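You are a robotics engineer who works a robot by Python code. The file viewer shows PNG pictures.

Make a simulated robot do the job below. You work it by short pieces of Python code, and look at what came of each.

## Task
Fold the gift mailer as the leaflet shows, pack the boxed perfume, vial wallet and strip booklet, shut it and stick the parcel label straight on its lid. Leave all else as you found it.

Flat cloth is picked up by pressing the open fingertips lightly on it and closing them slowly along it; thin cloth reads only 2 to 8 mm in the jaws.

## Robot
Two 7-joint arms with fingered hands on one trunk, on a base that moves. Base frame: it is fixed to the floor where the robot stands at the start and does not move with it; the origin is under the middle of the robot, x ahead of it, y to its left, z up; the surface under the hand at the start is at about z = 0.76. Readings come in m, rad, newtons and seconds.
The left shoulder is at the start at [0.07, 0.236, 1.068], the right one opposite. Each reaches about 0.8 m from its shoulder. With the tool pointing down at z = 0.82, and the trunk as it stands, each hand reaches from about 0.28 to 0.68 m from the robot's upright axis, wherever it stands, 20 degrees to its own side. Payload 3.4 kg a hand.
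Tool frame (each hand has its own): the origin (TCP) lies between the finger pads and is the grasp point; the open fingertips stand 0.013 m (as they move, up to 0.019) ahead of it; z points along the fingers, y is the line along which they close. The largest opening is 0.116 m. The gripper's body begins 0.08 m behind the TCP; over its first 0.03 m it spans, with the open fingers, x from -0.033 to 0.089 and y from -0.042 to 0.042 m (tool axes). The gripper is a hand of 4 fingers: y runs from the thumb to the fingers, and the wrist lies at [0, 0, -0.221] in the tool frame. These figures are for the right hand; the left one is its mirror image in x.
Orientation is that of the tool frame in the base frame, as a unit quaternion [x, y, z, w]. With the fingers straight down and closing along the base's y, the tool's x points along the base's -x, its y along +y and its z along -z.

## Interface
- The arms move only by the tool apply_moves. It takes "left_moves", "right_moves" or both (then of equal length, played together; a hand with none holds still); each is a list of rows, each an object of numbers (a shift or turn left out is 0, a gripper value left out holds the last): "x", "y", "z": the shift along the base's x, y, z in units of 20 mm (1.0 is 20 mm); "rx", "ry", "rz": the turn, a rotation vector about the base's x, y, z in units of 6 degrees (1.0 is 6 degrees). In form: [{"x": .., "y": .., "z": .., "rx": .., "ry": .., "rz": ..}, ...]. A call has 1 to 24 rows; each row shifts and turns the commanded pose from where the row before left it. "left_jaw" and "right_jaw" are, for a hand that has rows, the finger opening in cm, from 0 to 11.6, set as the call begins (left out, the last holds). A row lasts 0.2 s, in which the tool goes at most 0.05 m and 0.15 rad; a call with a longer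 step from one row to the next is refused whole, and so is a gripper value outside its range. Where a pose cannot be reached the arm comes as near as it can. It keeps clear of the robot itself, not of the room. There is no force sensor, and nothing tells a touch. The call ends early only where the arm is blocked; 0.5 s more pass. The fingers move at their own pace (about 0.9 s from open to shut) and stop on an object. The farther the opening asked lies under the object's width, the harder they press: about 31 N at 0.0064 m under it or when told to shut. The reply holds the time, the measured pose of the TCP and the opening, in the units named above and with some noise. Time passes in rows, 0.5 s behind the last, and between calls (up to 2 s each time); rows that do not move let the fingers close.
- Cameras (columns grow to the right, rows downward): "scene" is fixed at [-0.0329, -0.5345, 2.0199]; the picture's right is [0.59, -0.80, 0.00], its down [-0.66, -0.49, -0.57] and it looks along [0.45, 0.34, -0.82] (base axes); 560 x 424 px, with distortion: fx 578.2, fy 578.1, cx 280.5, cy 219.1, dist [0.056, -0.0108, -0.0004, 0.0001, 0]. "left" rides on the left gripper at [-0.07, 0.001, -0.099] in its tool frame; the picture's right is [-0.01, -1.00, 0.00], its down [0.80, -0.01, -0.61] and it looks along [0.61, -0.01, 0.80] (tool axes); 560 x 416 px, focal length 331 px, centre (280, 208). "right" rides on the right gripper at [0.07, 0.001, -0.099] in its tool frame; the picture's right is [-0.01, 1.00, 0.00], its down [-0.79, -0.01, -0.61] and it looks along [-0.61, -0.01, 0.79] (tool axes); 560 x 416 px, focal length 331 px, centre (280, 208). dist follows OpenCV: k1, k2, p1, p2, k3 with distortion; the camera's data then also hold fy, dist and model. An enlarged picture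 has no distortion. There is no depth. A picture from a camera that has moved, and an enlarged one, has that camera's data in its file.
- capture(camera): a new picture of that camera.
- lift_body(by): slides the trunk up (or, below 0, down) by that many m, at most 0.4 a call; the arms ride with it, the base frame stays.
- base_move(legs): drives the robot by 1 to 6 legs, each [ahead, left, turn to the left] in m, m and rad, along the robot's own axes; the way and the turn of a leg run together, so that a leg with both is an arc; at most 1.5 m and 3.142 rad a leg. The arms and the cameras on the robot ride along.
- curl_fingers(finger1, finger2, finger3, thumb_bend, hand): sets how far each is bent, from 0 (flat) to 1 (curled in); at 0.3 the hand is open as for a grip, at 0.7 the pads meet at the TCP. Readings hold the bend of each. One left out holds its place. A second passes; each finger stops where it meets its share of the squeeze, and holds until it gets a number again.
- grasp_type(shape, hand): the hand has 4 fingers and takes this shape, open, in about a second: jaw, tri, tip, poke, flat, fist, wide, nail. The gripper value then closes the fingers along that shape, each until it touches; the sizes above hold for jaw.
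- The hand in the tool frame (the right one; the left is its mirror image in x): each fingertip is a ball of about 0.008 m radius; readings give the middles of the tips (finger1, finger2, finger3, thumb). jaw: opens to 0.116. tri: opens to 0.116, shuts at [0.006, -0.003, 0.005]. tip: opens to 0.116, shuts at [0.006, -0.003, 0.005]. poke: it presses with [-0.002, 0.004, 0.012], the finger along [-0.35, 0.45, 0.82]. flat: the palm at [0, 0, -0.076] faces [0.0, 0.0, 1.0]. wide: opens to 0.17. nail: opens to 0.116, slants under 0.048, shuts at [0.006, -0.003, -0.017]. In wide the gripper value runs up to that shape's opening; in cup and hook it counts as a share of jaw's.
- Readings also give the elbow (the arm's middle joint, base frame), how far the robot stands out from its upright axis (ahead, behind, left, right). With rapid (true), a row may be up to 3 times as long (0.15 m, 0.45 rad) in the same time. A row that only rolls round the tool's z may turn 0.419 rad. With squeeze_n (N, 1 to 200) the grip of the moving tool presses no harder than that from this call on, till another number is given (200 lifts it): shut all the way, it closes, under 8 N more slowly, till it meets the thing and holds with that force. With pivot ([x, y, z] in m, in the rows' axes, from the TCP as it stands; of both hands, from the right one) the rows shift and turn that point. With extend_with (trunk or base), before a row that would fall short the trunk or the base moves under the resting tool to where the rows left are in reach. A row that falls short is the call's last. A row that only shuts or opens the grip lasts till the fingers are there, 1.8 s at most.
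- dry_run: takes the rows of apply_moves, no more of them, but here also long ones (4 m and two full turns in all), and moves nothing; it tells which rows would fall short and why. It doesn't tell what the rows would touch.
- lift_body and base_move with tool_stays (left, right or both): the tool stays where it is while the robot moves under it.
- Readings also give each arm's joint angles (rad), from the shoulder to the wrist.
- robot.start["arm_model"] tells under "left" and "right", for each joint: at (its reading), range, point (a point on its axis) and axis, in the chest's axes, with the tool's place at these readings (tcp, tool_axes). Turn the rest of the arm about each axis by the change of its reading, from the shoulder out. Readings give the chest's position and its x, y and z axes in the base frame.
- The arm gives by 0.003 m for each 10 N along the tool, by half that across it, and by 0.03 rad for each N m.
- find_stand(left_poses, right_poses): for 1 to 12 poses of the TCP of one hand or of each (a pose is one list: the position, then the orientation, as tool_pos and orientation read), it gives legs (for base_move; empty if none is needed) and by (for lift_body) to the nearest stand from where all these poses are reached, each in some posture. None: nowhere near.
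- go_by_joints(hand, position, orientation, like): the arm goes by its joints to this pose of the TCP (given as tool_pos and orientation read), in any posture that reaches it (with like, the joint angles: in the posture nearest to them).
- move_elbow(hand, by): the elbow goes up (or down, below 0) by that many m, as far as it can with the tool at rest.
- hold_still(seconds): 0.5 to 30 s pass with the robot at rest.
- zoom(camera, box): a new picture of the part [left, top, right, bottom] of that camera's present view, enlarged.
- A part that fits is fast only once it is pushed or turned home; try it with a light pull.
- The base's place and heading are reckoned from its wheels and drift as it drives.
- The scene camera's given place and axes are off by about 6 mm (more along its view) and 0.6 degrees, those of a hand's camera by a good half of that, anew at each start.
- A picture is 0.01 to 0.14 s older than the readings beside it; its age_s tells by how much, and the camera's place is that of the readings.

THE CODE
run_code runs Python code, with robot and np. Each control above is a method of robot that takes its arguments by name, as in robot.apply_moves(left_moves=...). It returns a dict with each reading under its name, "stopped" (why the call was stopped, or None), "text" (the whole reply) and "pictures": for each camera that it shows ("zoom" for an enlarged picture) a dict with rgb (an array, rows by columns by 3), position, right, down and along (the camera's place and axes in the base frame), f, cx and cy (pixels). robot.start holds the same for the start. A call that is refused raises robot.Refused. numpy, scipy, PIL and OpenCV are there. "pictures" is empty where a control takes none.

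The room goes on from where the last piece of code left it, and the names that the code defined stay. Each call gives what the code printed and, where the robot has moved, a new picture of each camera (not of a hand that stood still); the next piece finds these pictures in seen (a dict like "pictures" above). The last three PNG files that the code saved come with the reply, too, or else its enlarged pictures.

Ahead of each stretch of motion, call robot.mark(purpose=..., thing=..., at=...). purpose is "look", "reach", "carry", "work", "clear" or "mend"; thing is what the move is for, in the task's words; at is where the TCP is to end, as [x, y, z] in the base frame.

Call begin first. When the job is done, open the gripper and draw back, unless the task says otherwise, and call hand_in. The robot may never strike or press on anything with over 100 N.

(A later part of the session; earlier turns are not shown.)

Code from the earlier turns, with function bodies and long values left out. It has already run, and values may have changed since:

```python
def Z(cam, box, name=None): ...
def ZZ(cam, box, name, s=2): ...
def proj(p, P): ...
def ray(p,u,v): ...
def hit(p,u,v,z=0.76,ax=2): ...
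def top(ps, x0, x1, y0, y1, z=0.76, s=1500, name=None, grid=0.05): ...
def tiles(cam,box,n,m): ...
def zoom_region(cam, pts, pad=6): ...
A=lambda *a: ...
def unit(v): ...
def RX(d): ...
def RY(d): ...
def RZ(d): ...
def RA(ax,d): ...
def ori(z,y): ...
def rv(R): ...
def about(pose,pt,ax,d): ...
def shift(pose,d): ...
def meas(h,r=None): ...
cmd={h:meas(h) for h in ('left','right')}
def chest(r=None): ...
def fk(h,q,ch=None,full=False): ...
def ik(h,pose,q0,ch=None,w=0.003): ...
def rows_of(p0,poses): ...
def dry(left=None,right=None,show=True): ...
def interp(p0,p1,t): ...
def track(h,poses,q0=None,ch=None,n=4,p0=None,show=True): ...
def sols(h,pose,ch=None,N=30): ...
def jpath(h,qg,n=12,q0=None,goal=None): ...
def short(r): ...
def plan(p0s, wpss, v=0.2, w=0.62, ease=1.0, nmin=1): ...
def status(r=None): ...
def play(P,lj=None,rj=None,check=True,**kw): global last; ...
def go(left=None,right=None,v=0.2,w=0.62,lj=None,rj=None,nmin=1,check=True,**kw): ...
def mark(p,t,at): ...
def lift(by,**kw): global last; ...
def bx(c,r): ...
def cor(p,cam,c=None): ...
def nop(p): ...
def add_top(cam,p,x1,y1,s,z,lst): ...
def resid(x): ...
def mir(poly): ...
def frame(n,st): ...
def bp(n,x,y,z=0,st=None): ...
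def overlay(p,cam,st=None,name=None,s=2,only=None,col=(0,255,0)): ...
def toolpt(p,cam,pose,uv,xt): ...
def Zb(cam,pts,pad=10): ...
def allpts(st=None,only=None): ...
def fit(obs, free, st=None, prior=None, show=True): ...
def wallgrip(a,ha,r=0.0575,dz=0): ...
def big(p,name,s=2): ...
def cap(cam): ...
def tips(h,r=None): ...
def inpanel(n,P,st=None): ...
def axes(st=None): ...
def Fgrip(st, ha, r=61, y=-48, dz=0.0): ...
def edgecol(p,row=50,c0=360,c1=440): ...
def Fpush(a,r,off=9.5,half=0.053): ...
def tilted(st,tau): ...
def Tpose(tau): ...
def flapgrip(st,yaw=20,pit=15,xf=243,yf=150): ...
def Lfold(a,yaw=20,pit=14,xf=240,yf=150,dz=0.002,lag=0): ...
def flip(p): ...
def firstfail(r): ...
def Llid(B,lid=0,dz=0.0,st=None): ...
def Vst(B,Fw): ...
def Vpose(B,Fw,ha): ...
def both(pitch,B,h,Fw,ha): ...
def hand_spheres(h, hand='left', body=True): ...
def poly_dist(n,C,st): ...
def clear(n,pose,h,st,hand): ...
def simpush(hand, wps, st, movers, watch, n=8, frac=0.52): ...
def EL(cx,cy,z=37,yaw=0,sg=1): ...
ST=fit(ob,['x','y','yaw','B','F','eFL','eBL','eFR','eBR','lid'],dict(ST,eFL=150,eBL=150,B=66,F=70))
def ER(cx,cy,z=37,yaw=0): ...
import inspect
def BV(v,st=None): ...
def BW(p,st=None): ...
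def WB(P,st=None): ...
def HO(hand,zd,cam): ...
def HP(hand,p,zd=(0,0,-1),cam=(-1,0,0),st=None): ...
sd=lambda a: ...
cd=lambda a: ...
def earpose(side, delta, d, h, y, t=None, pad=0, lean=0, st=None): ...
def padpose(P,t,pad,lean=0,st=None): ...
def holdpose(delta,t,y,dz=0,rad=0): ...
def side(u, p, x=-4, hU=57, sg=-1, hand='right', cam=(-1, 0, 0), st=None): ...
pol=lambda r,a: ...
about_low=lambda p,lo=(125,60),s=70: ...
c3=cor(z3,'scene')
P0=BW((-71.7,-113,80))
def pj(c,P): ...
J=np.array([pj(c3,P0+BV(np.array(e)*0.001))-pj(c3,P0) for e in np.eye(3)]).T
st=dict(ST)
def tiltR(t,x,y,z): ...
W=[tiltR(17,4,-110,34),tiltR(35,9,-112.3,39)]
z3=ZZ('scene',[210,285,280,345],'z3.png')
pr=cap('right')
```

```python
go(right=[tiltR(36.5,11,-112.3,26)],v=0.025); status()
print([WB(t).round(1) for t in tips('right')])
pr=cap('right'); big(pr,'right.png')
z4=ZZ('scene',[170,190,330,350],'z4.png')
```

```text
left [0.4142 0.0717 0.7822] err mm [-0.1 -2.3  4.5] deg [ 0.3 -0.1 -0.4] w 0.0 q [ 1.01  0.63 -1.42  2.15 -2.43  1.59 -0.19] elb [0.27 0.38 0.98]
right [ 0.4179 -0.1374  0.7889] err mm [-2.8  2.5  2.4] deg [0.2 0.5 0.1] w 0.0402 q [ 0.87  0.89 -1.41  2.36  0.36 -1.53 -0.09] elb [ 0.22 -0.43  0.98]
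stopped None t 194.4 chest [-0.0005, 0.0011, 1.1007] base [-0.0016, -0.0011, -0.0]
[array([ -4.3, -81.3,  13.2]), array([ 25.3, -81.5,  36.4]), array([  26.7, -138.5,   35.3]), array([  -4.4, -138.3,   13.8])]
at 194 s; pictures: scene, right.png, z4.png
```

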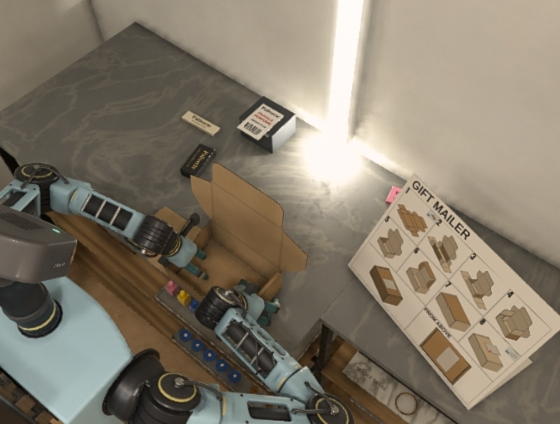

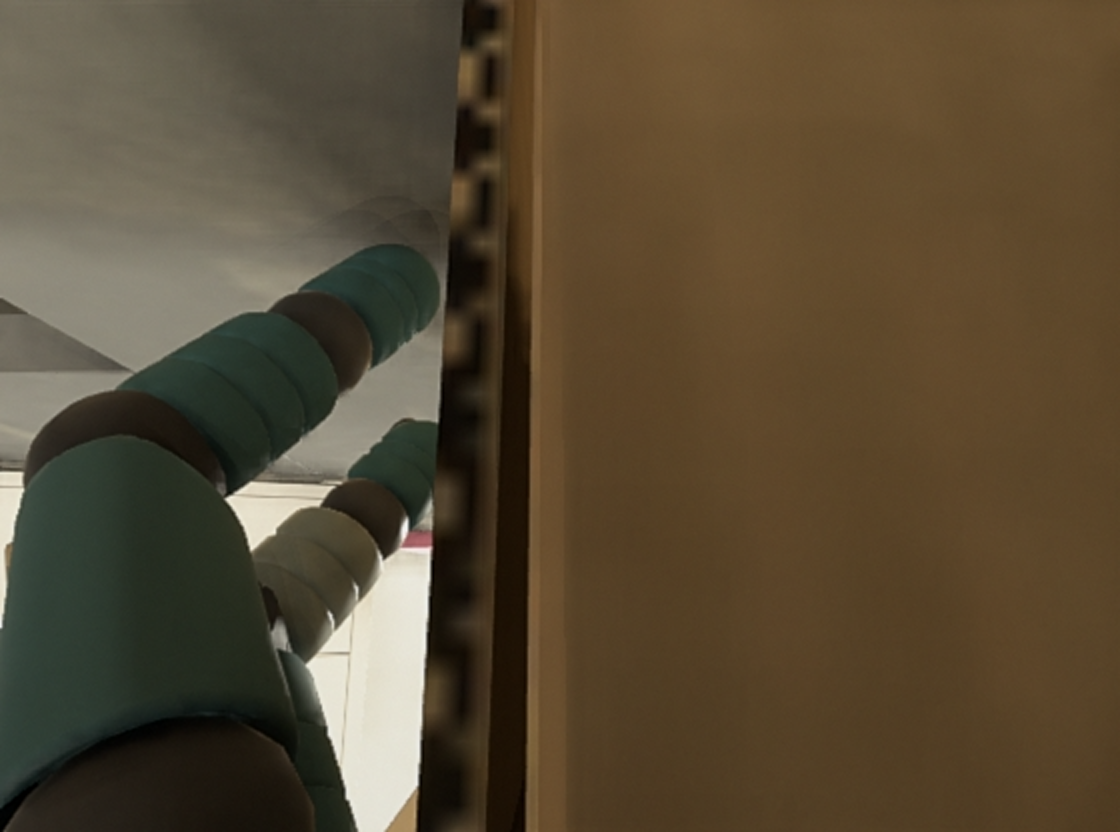

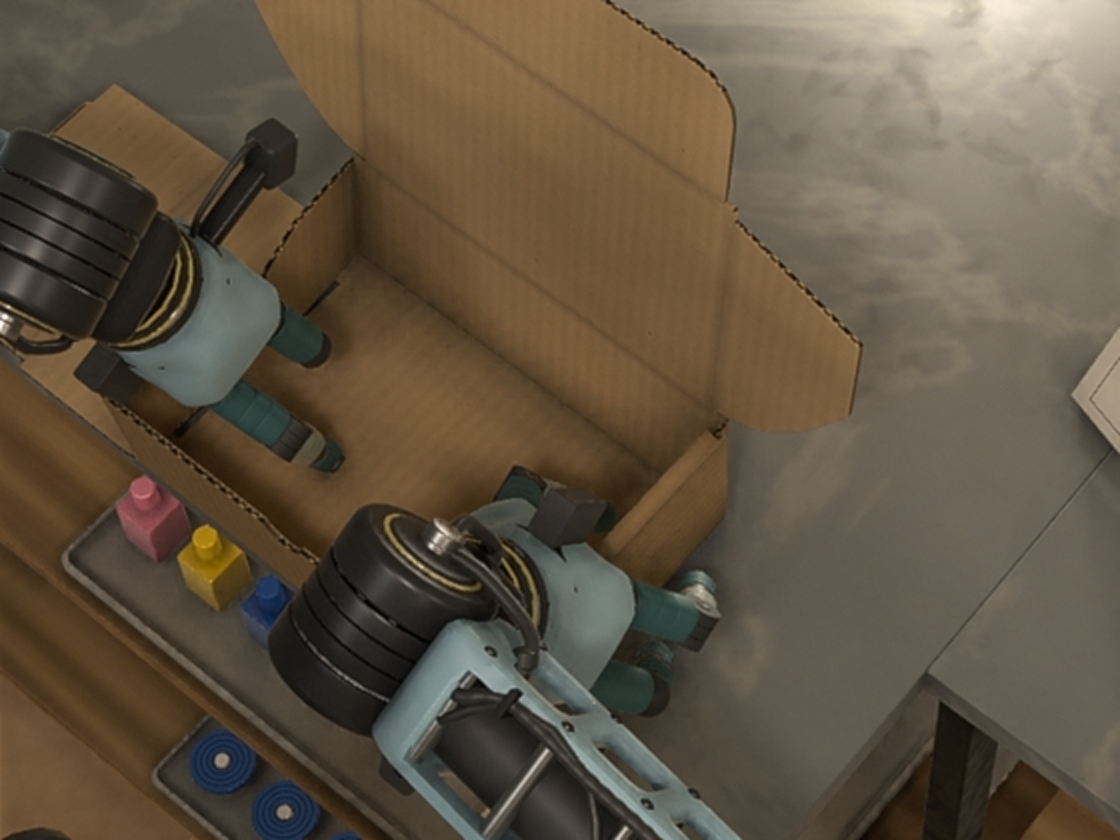

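```python
z5=ZZ('scene',[266,264,290,282],'z5.png')
c5=cor(z5,'scene'); P0=BW((71.7,-113,80))
J=np.array([pj(c5,P0+BV(np.array(e)*0.001))-pj(c5,P0) for e in np.eye(3)]).T
print(J,pj(c5,P0))
z6=ZZ('scene',[250,262,296,300],'z6.png')
```

```text
[[  8.3835 -10.2099  -0.0167]
 [ -8.9853  -7.364   -6.4118]] [594.4171 397.7524]
at 194 s; pictures: z5.png, z6.png
```

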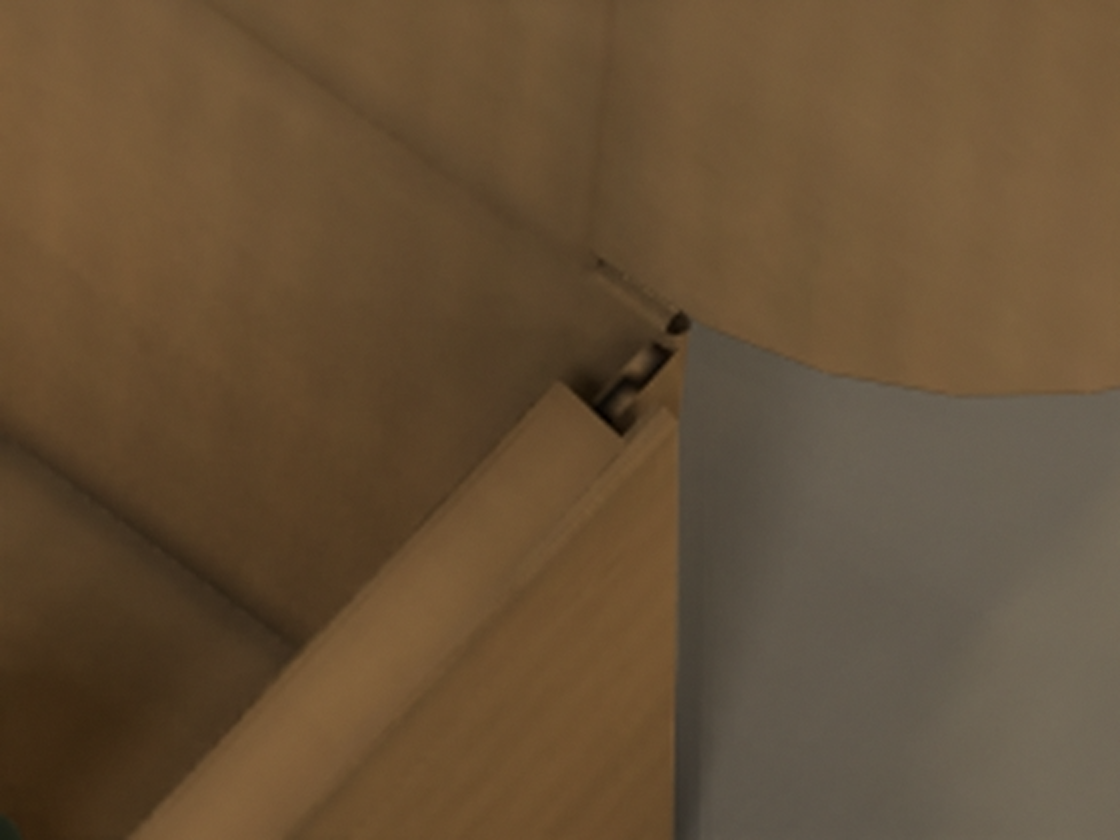

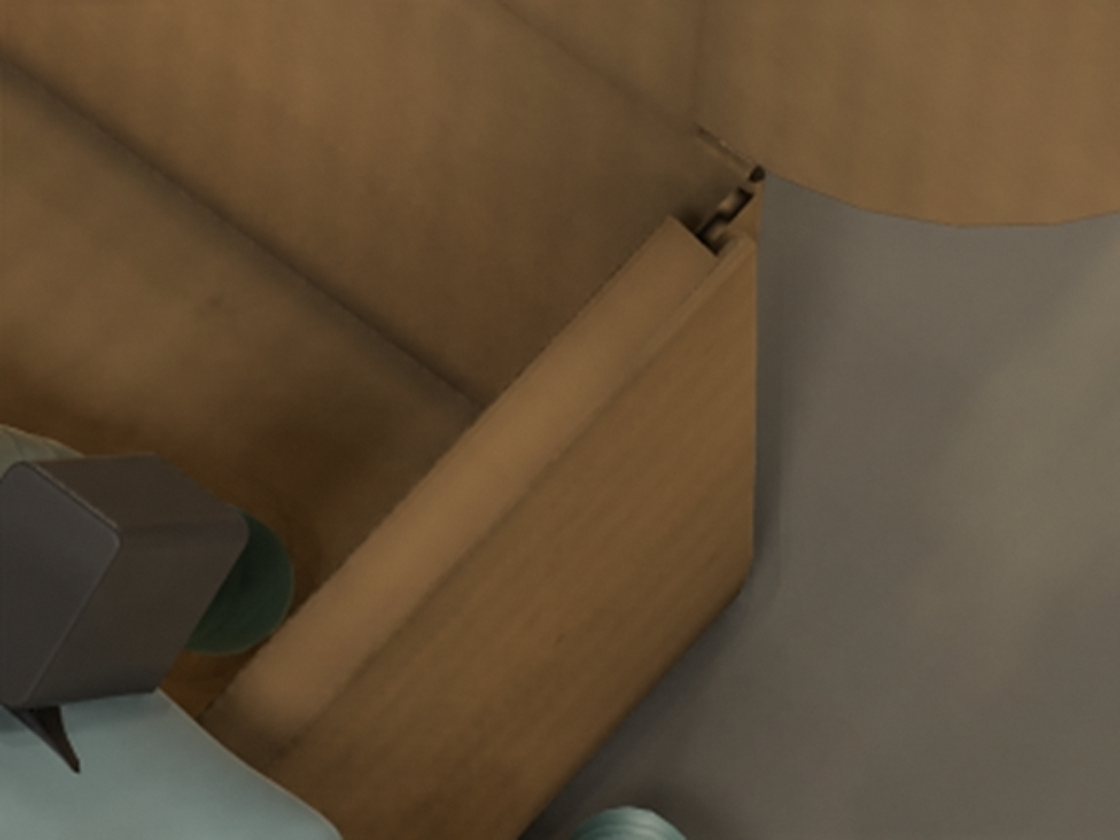

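```python
go(right=[tiltR(37.5,12,-112.8,22.5)],v=0.02); status()
print([WB(t).round(1) for t in tips('right')])
pr=cap('right'); big(pr,'right.png')
z5=ZZ('scene',[266,264,290,282],'z5.png')
z4=ZZ('scene',[170,190,330,350],'z4.png')
```

```text
left [0.4142 0.0719 0.7822] err mm [-0.1 -2.1  4.5] deg [ 0.3 -0.2 -0.4] w 0.0 q [ 1.    0.63 -1.42  2.15 -2.43  1.59 -0.19] elb [0.27 0.38 0.98]
right [ 0.4178 -0.139   0.7885] err mm [-3.9  1.4  5.5] deg [0.3 1.2 0.1] w 0.0404 q [ 0.86  0.89 -1.42  2.36  0.35 -1.52 -0.09] elb [ 0.22 -0.43  0.98]
stopped None t 195.3 chest [-0.0008, 0.0013, 1.1008] base [-0.0016, -0.0011, -0.0]
[array([ -5.5, -84.5,  13.5]), array([ 25.2, -83.1,  36.1]), array([  26.6, -140.1,   35. ]), array([  -4.4, -139.9,   13.4])]
at 195 s; pictures: scene, right.png, z5.png, z4.png
```

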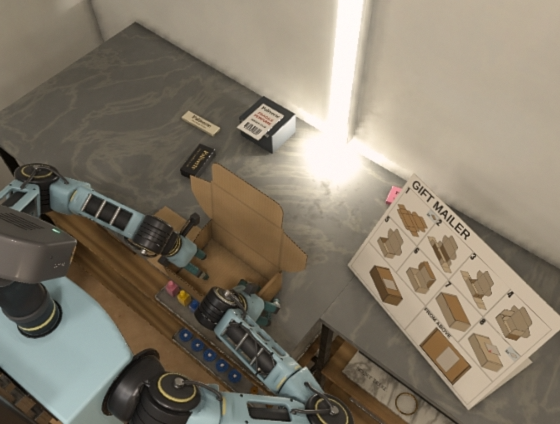

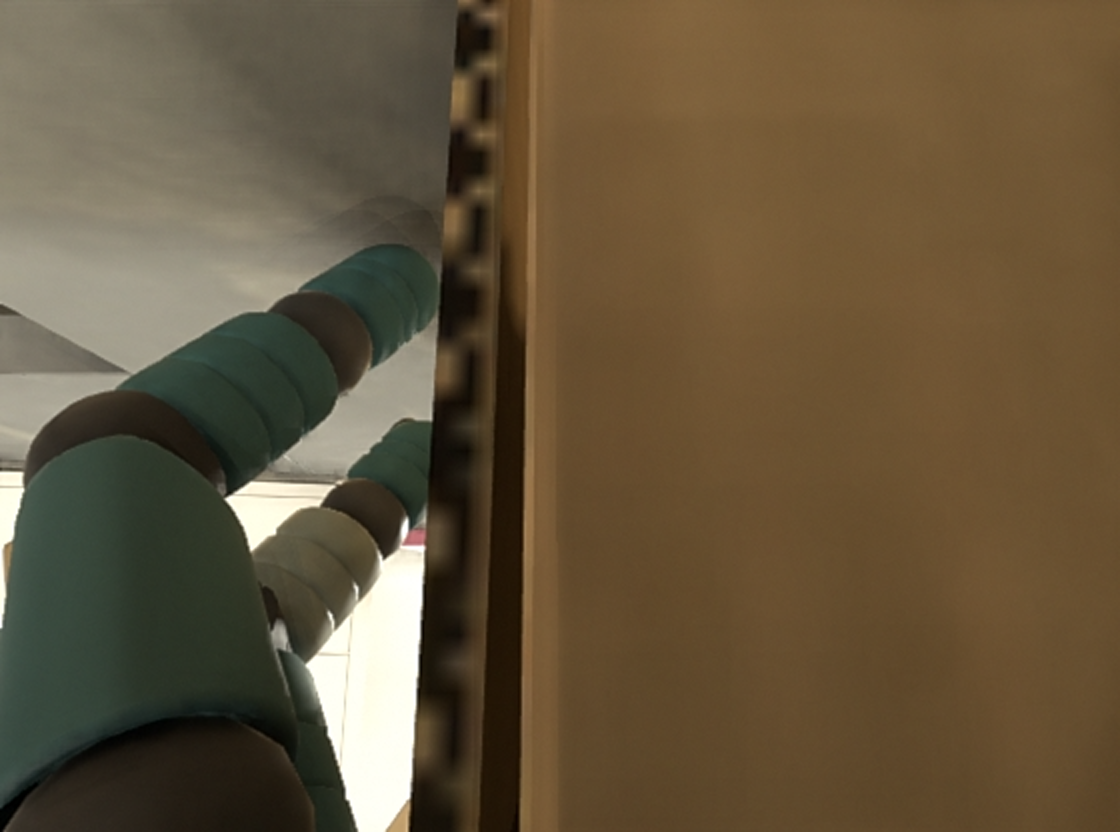

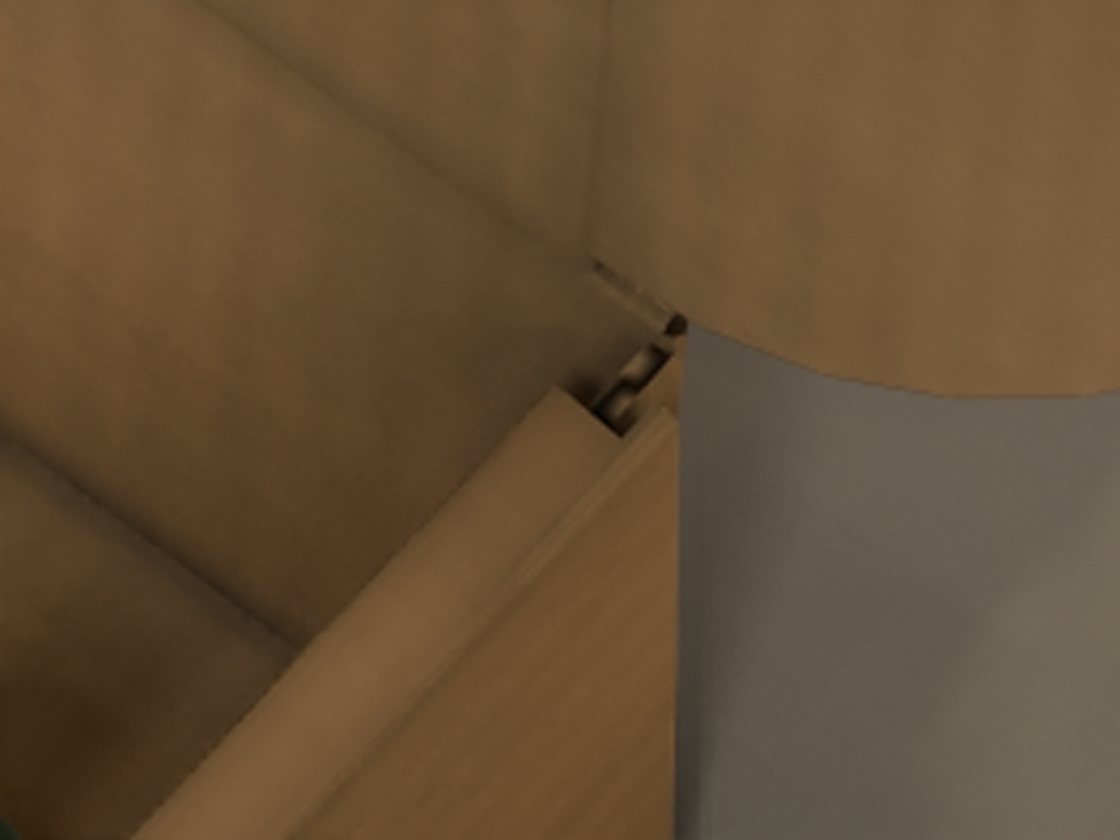

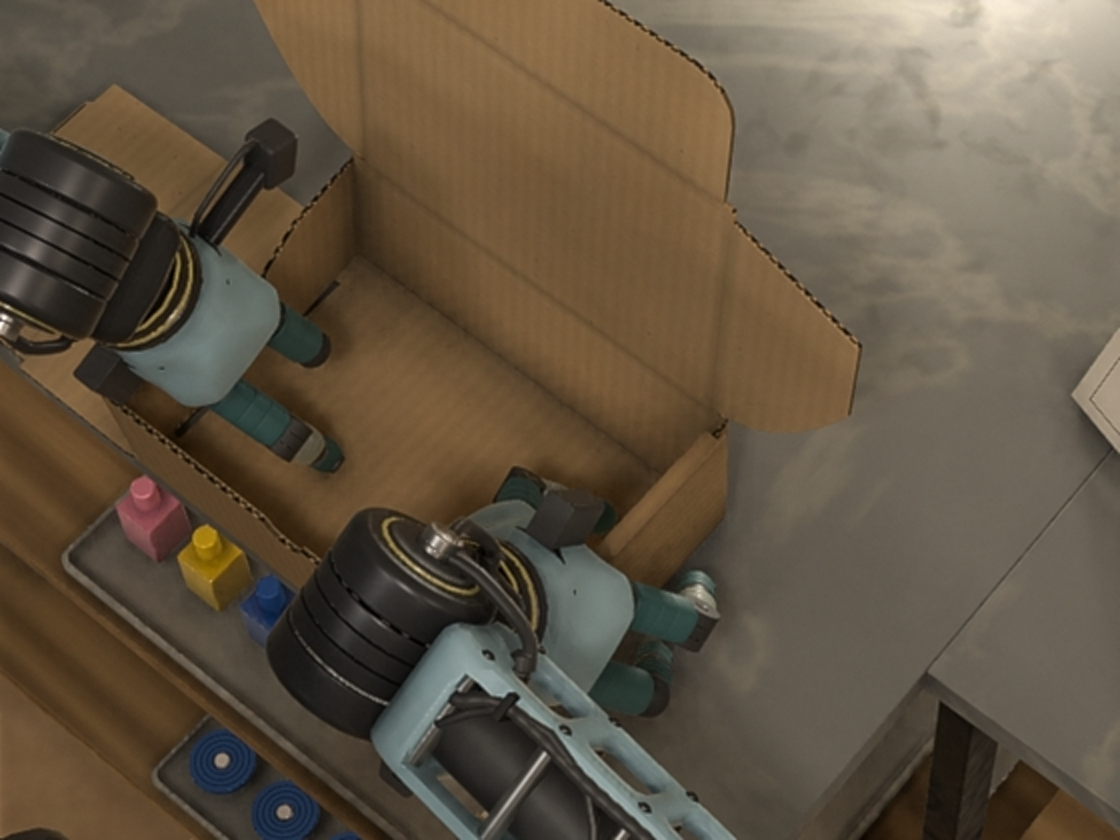

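```python
last=robot.curl_fingers(finger1=0.70,finger2=0.70,finger3=0.675,thumb_bend=0.675,hand='right'); print(last['right_fingertips'],last['right_bend'])
status(); print([WB(t).round(1) for t in tips('right')])
pr=cap('right'); big(pr,'right.png')
z5=ZZ('scene',[266,264,290,282],'z5.png')
```

```text
[[0.0189, 0.0218, 0.0078], [-0.0198, 0.0153, 0.0073], [-0.019, -0.0129, 0.0049], [0.0191, -0.0136, 0.0051]] [0.59, 0.65, 0.66, 0.67]
left [0.4142 0.0722 0.7823] err mm [-0.1 -1.8  4.6] deg [ 0.3 -0.3 -0.4] w 0.0 q [ 1.01  0.63 -1.42  2.15 -2.43  1.59 -0.19] elb [0.27 0.38 0.98]
right [ 0.4186 -0.1377  0.7903] err mm [-3.1  2.7  7.3] deg [1.1 0.6 0.5] w 0.02 q [ 0.86  0.9  -1.42  2.37  0.34 -1.5  -0.09] elb [ 0.22 -0.43  0.98]
stopped None t 196.6 chest [-0.0004, 0.0011, 1.0997] base [-0.0016, -0.0011, -0.0]
[array([ -1.8, -88.2,  12.6]), array([ 28.9, -94.8,  36.1]), array([  27.1, -123.1,   37. ]), array([  -3.3, -123.6,   14. ])]
at 197 s; pictures: scene, right, right.png, z5.png
```

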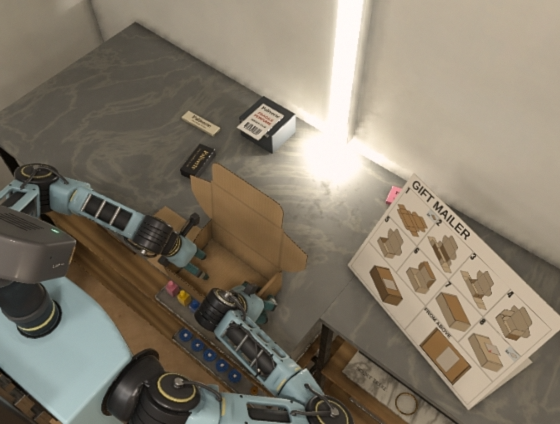

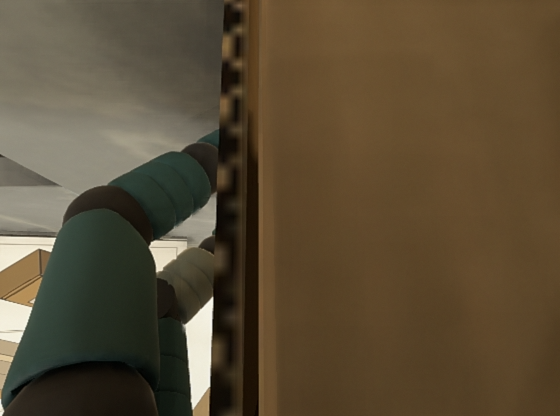

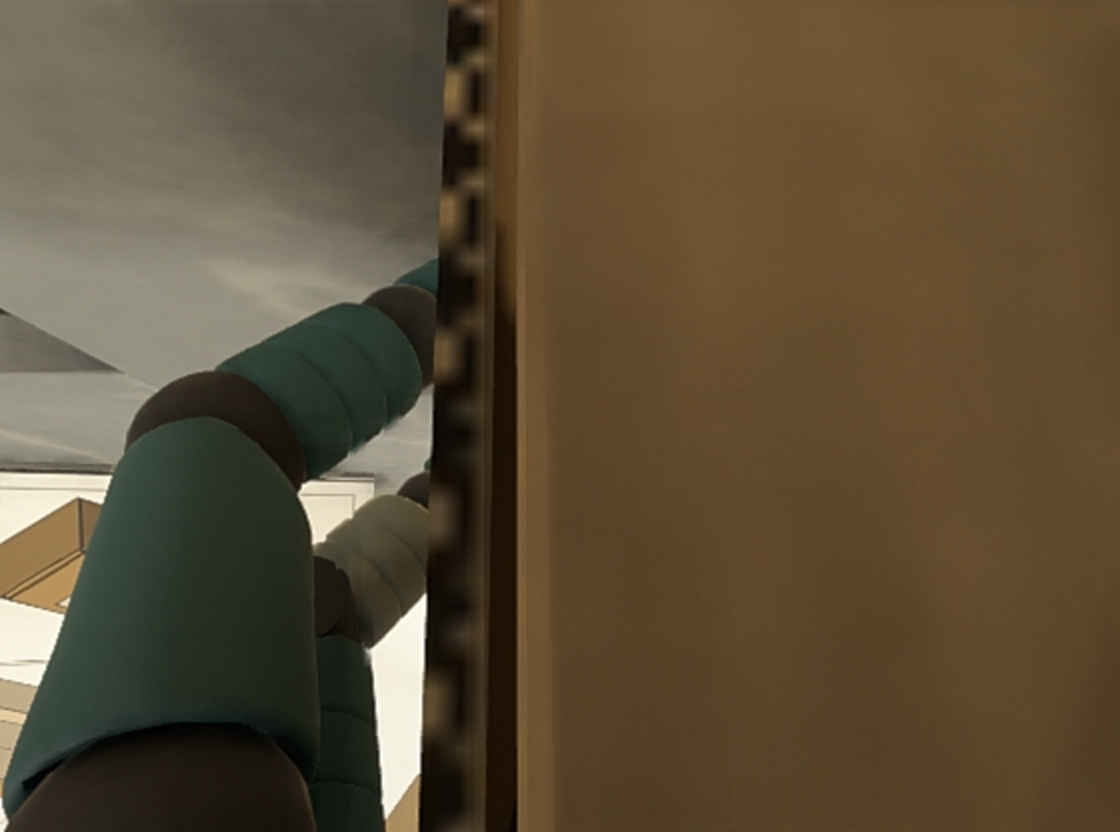

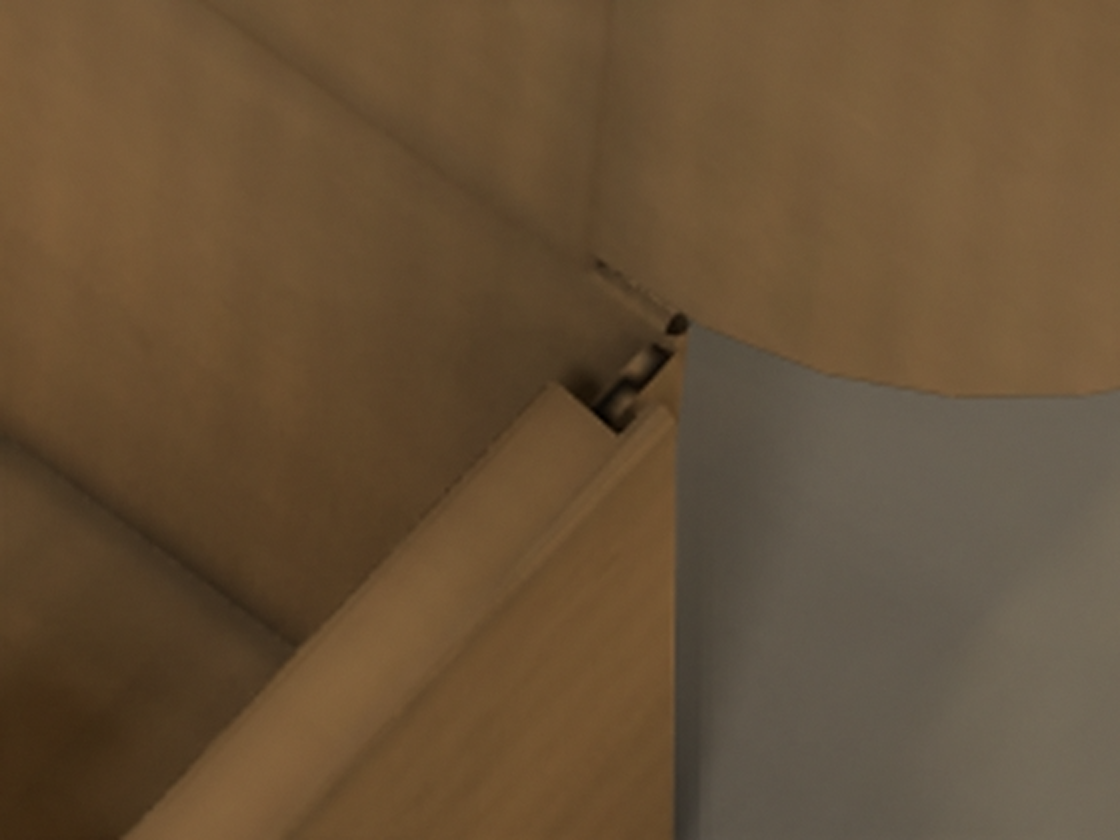

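```python
last=robot.curl_fingers(finger1=0.71,finger2=0.71,finger3=0.68,thumb_bend=0.68,hand='right'); print(last['right_fingertips'],last['right_bend'])
status(); print([WB(t).round(1) for t in tips('right')])
pr=cap('right'); big(pr,'right.png')
z5=ZZ('scene',[266,264,290,282],'z5.png')
```

```text
[[0.0195, 0.0263, 0.0053], [-0.0185, 0.017, 0.0071], [-0.0191, -0.0108, 0.0047], [0.0182, -0.0101, 0.0048]] [0.57, 0.63, 0.68, 0.7]
left [0.4141 0.072  0.7823] err mm [-0.2 -2.   4.6] deg [ 0.3 -0.2 -0.4] w 0.0 q [ 1.    0.63 -1.42  2.15 -2.43  1.59 -0.19] elb [0.27 0.38 0.98]
right [ 0.4171 -0.139   0.7881] err mm [-4.6  1.4  5.1] deg [-0.   1.   0.2] w 0.0211 q [ 0.86  0.89 -1.42  2.36  0.34 -1.53 -0.09] elb [ 0.22 -0.43  0.98]
stopped None t 197.6 chest [-0.0003, 0.0007, 1.0997] base [-0.0016, -0.0011, -0.0]
[array([ -5.2, -85.3,  11.7]), array([ 26.4, -94.5,  32.9]), array([  25.6, -122.3,   35.2]), array([  -4.4, -121.7,   12.9])]
at 198 s; pictures: scene, right.png, z5.png
```

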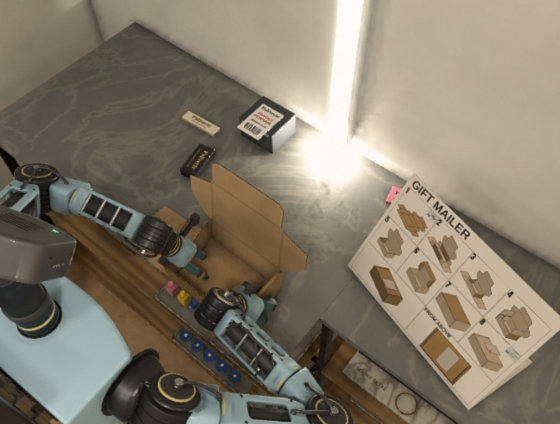

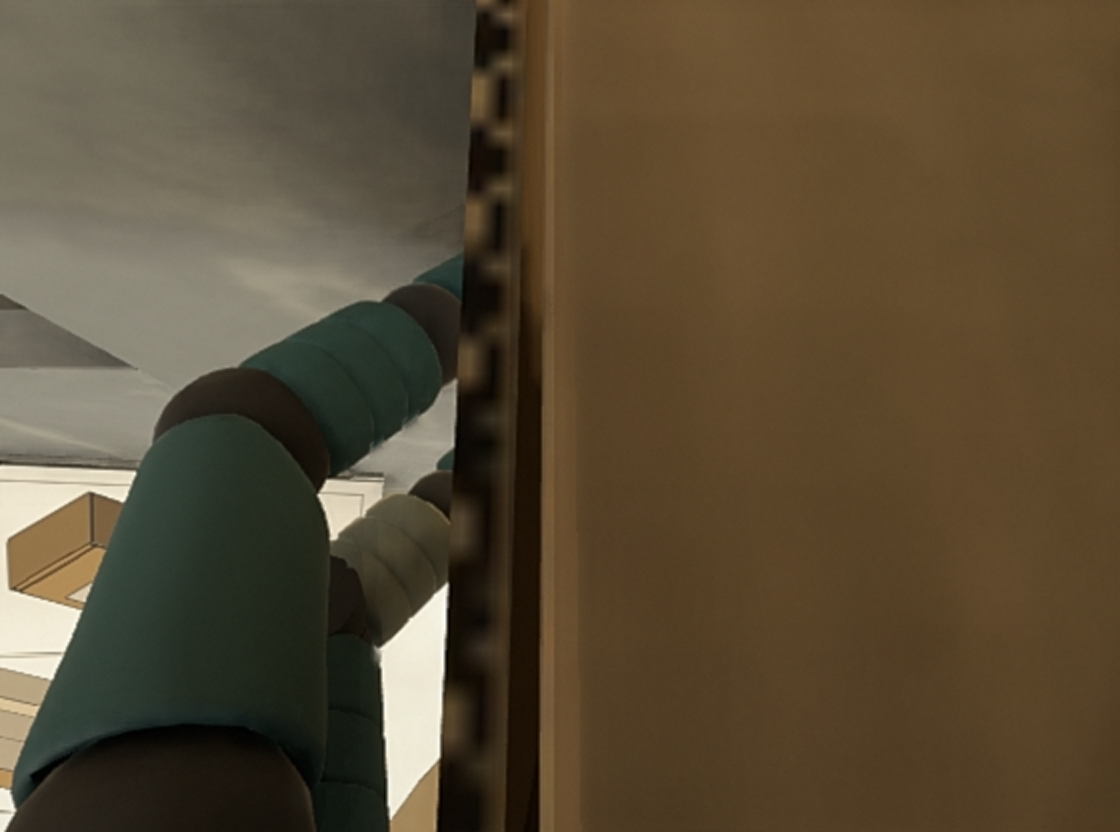

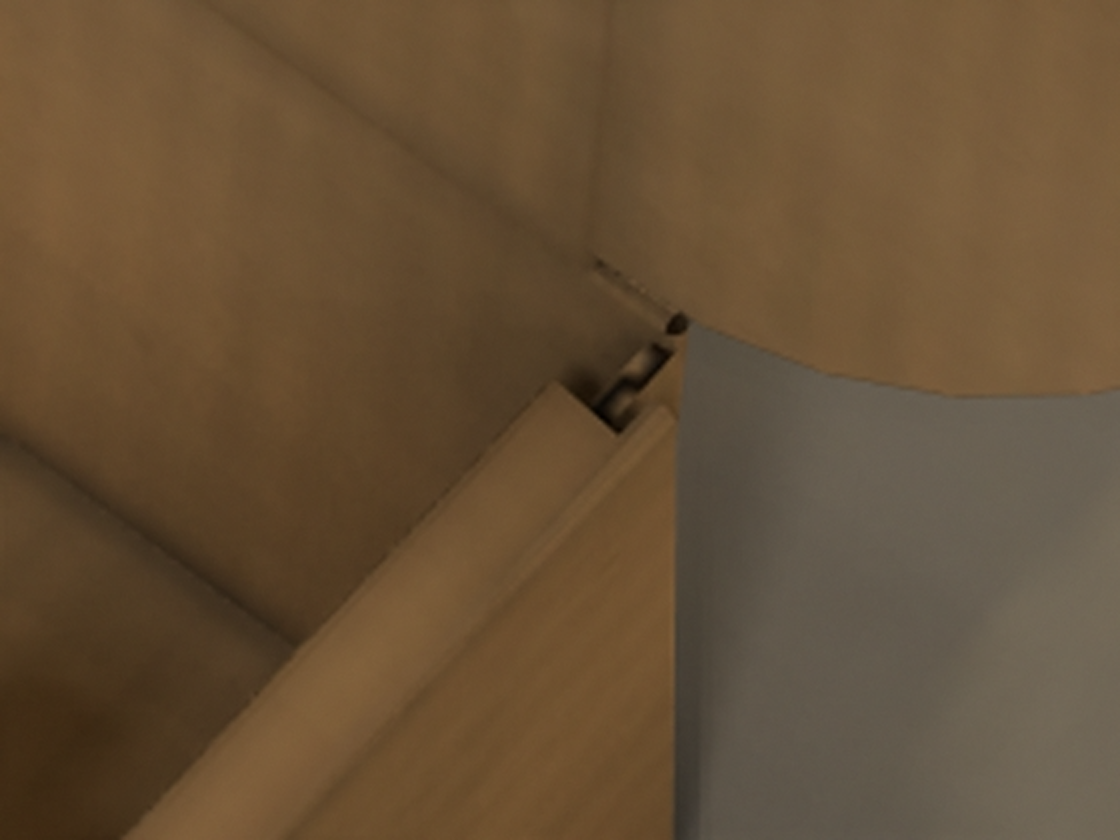

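```python
c=cmd['right']; pc=BW((-66,-112,78))
W=[about(c,pc,BV(np.array([0,1.,0])),-3.5)]
print(WB(c[0]),WB(W[0][0]),W[0][1][:,2])
go(right=W,v=0.03); status(); print([WB(t).round(1) for t in tips('right')])
last=robot.curl_fingers(finger1=0.78,finger2=0.78,finger3=0.72,thumb_bend=0.72,hand='right'); print(last['right_fingertips'],last['right_bend'])
status(); print([WB(t).round(1) for t in tips('right')])
z5=ZZ('scene',[266,264,290,282],'z5.png')
```

```text
[  12.  -112.8   22.5] [  15.2427 -112.8      27.3653] [ 0.6554 -0.0298 -0.7547]
left [0.4142 0.0721 0.7822] err mm [-0.1 -1.9  4.5] deg [ 0.3 -0.2 -0.4] w 0.0 q [ 1.01  0.63 -1.42  2.15 -2.43  1.59 -0.19] elb [0.27 0.38 0.98]
right [ 0.4209 -0.1384  0.7922] err mm [-4.   2.2  4.3] deg [0.3 1.7 0.6] w 0.0237 q [ 0.86  0.9  -1.43  2.38  0.27 -1.52 -0.08] elb [ 0.22 -0.43  0.98]
stopped None t 198.5 chest [0.0001, 0.0009, 1.0997] base [-0.0016, -0.0011, -0.0]
[array([ -0.9, -84.6,  15.4]), array([ 29.7, -95.4,  37.9]), array([  28.2, -123.4,   40.2]), array([  -0.7, -123.7,   18.1])]
[[0.0189, 0.0124, 0.0046], [-0.0188, 0.0134, 0.0068], [-0.0188, -0.0078, 0.004], [0.0184, -0.0071, 0.0047]] [0.67, 0.66, 0.7, 0.7]
left [0.4142 0.072  0.7827] err mm [-0.1 -2.   5. ] deg [ 0.3 -0.1 -0.4] w 0.0 q [ 1.    0.63 -1.42  2.15 -2.43  1.59 -0.19] elb [0.27 0.38 0.98]
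right [ 0.4213 -0.1419  0.792 ] err mm [-3.6 -1.3  4.1] deg [-0.4  1.2  0.1] w 0.0048 q [ 0.86  0.9  -1.44  2.37  0.26 -1.53 -0.08] elb [ 0.22 -0.43  0.98]
stopped None t 199.5 chest [-0.0011, -0.0009, 1.0994] base [-0.0016, -0.0012, -0.0]
[array([   0.1, -102. ,   15.8]), array([  30.5, -100.8,   38.2]), array([  28.7, -122. ,   40.5]), array([   0.6, -121.5,   16.2])]
at 200 s; pictures: scene, right, z5.png
```

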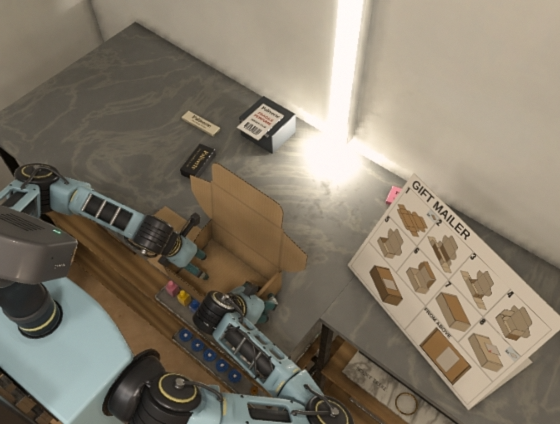

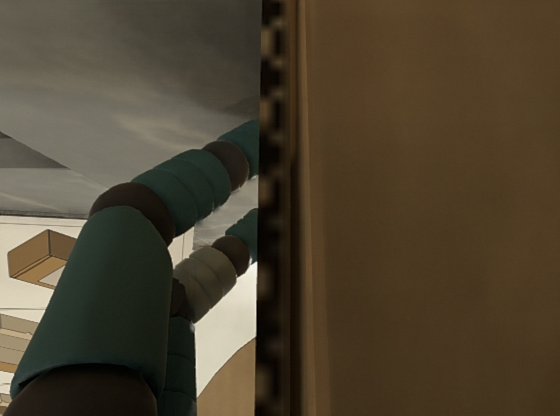

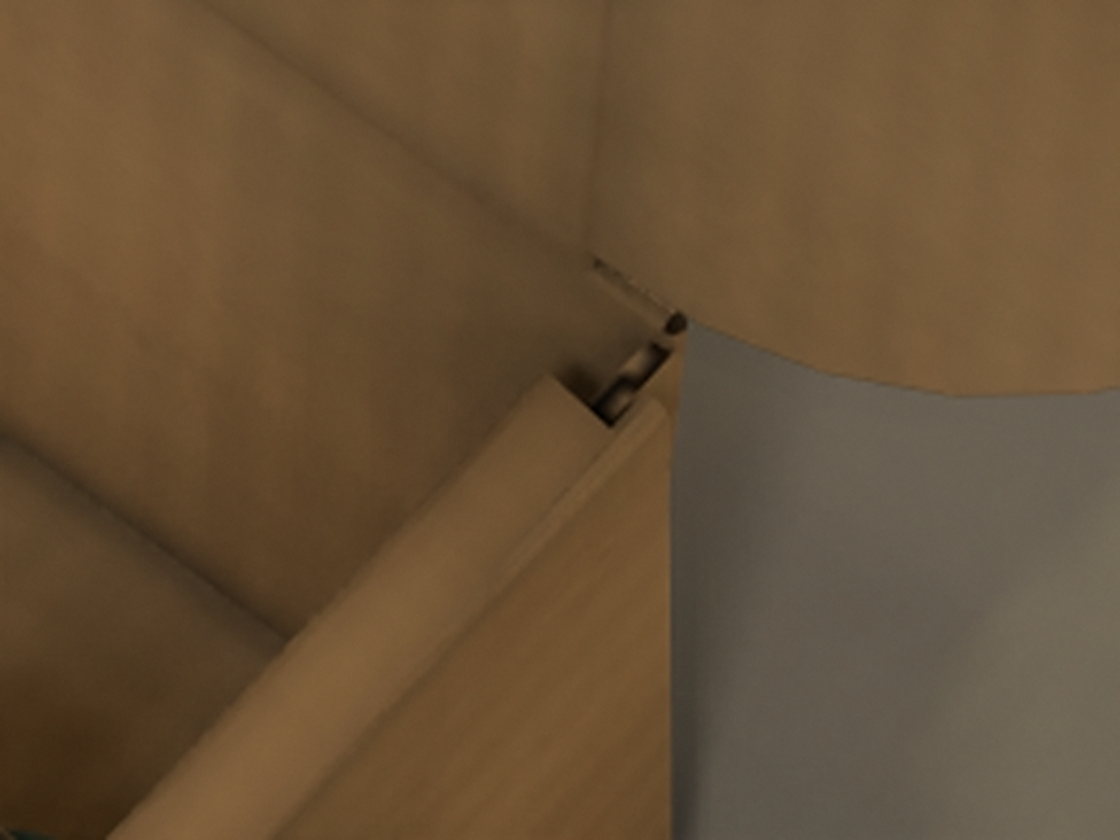

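```python
go(right=[cmd['right']],rj=4.0,nmin=2); status()
z5=ZZ('scene',[266,264,290,282],'z5.png')
mark('look','gift mailer right side wall (does it hold)',tiltR(0,0,-108,45)[0])
go(right=[tiltR(33,10,-111,42),tiltR(0,0,-106,46)],v=0.08,w=0.62); status()
pr=cap('right'); big(pr,'right.png')
z3=ZZ('scene',[220,290,270,340],'z3.png')
```

```text
left [0.4142 0.0724 0.7827] err mm [-0.1 -1.6  5. ] deg [ 0.3 -0.1 -0.4] w 0.0 q [ 1.01  0.63 -1.42  2.15 -2.43  1.59 -0.19] elb [0.27 0.38 0.98]
right [ 0.4213 -0.1394  0.7925] err mm [-3.6  1.2  4.6] deg [0.3 1.1 0.3] w 0.0423 q [ 0.85  0.9  -1.44  2.38  0.26 -1.52 -0.07] elb [ 0.21 -0.43  0.98]
stopped None t 200.5 chest [-0.0007, -0.0021, 1.0997] base [-0.0016, -0.001, -0.0]
left [0.4142 0.0723 0.7826] err mm [-0.1 -1.7  4.9] deg [ 0.3 -0.1 -0.4] w 0.0 q [ 1.01  0.63 -1.41  2.15 -2.42  1.6  -0.19] elb [0.27 0.38 0.98]
right [ 0.408  -0.1325  0.8082] err mm [-2.   0.6  1.7] deg [-0.  -0.1 -0. ] w 0.04 q [ 1.02  0.73 -1.19  2.01  1.2  -1.73 -0.36] elb [ 0.26 -0.4   0.99]
stopped None t 202.5 chest [0.0012, 0.0009, 1.098] base [-0.0016, -0.0011, -0.0]
at 202 s; pictures: scene, right, z5.png, right.png, z3.png
```

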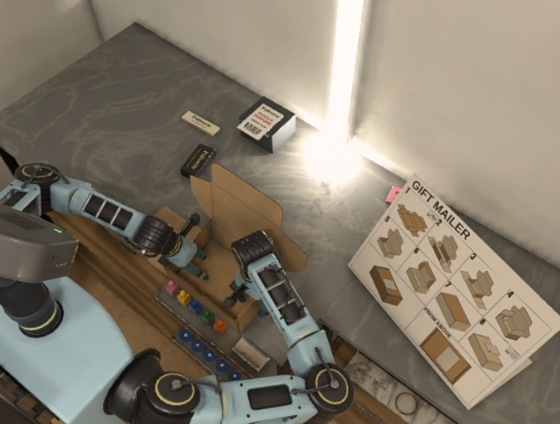

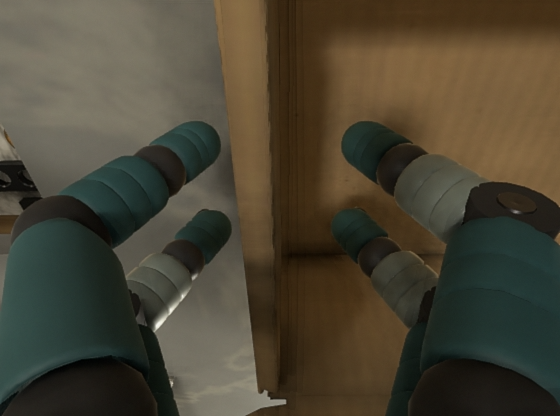

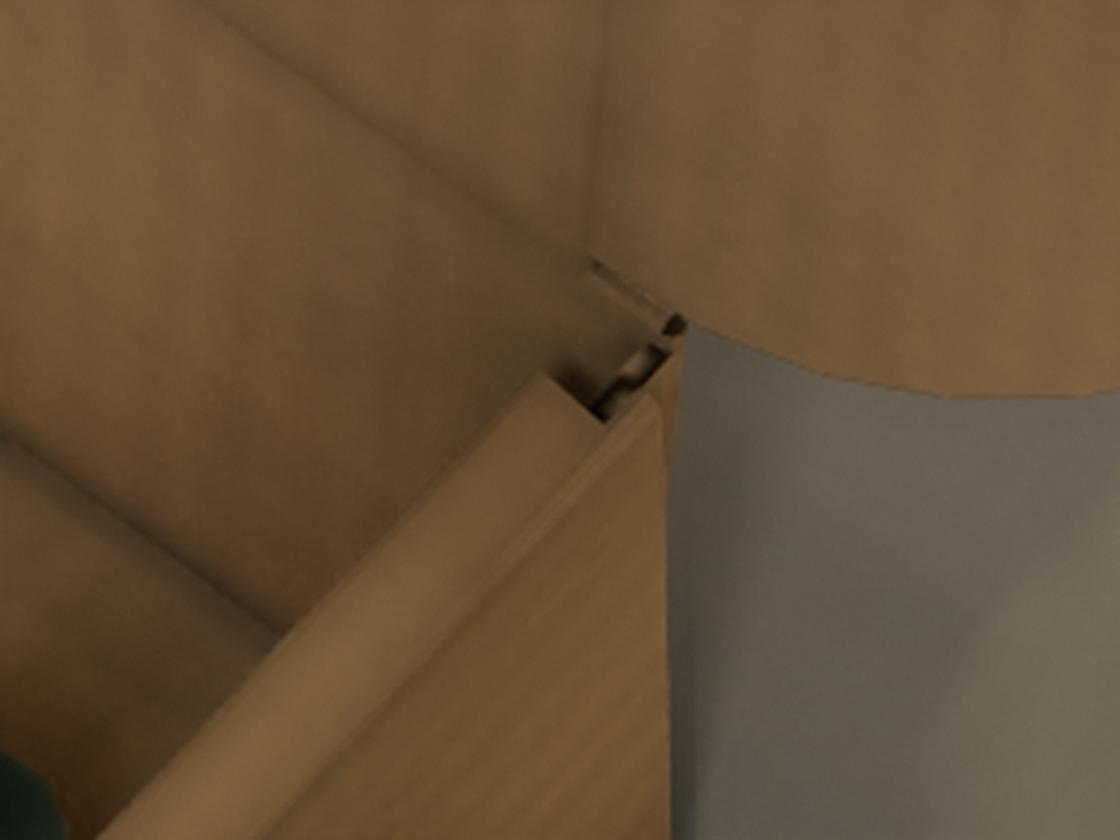

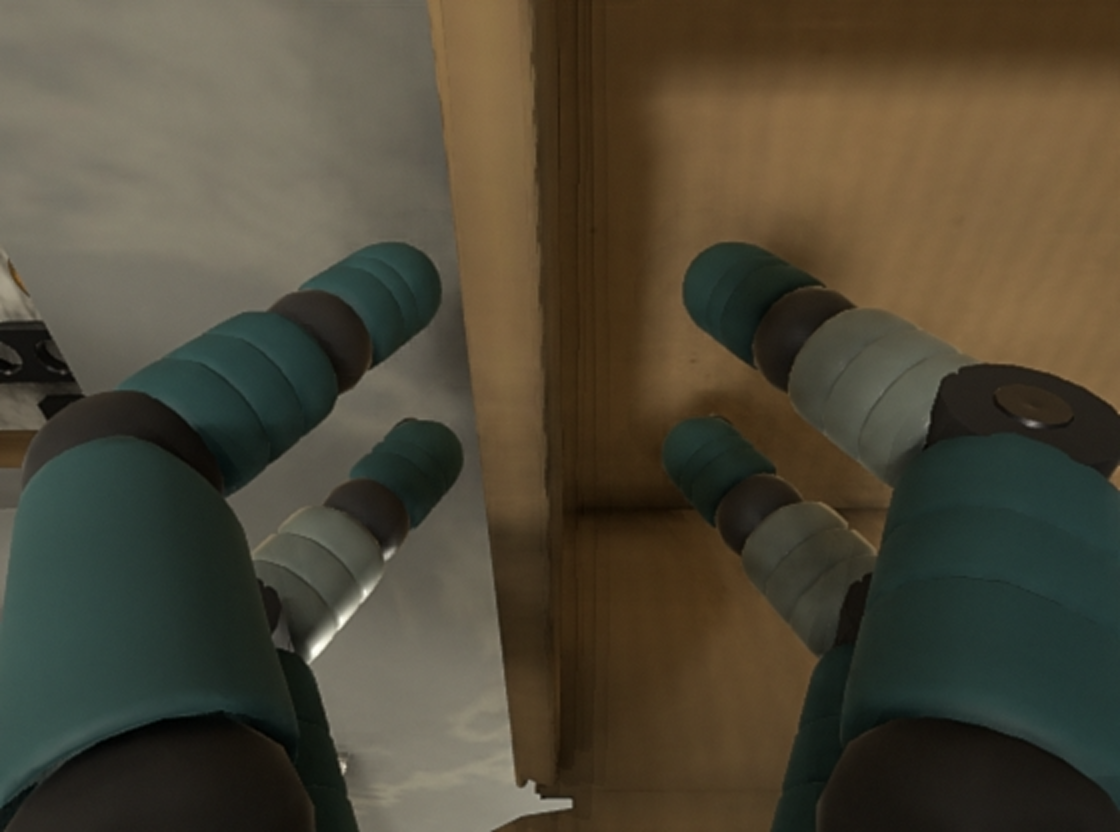

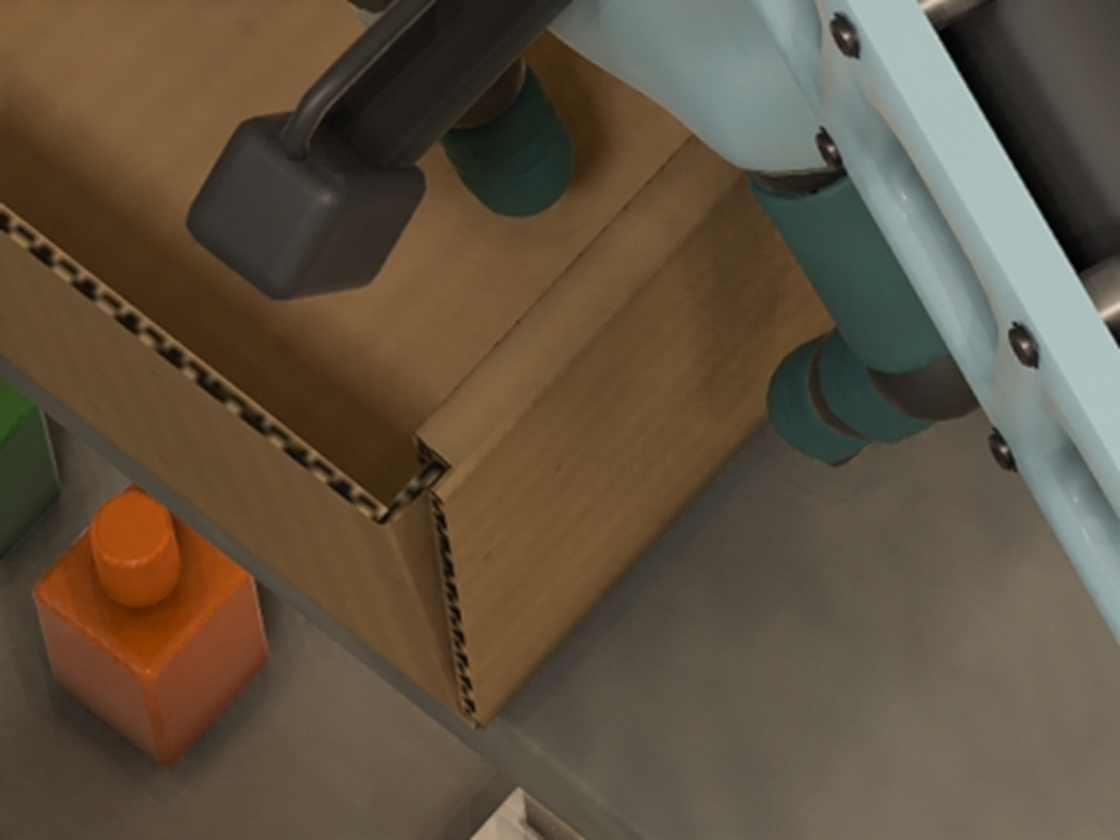

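```python
def enh(p,name,g=1.0):
    im=p['rgb'].astype(float); lo,hi=np.percentile(im,0.5),np.percentile(im,99.5)
    im=np.clip((im-lo)/(hi-lo),0,1)**g*255
    from PIL import Image
    Image.fromarray(im.astype(np.uint8)).resize((im.shape[1]*2,im.shape[0]*2),Image.LANCZOS).save(name)
z1=Z('right',[230,0,350,90]); enh(z1,'z1.png',0.7)
z2=Z('right',[230,190,350,280]); enh(z2,'z2.png',0.7)
st=dict(ST); st.update(oR=90,sR=90,iR=90)
overlay(pr,'right',st,'ov.png',only=['oR','sR','iR','base','B','F'])
```

```text
at 202 s; pictures: z1.png, z2.png, ov.png
```

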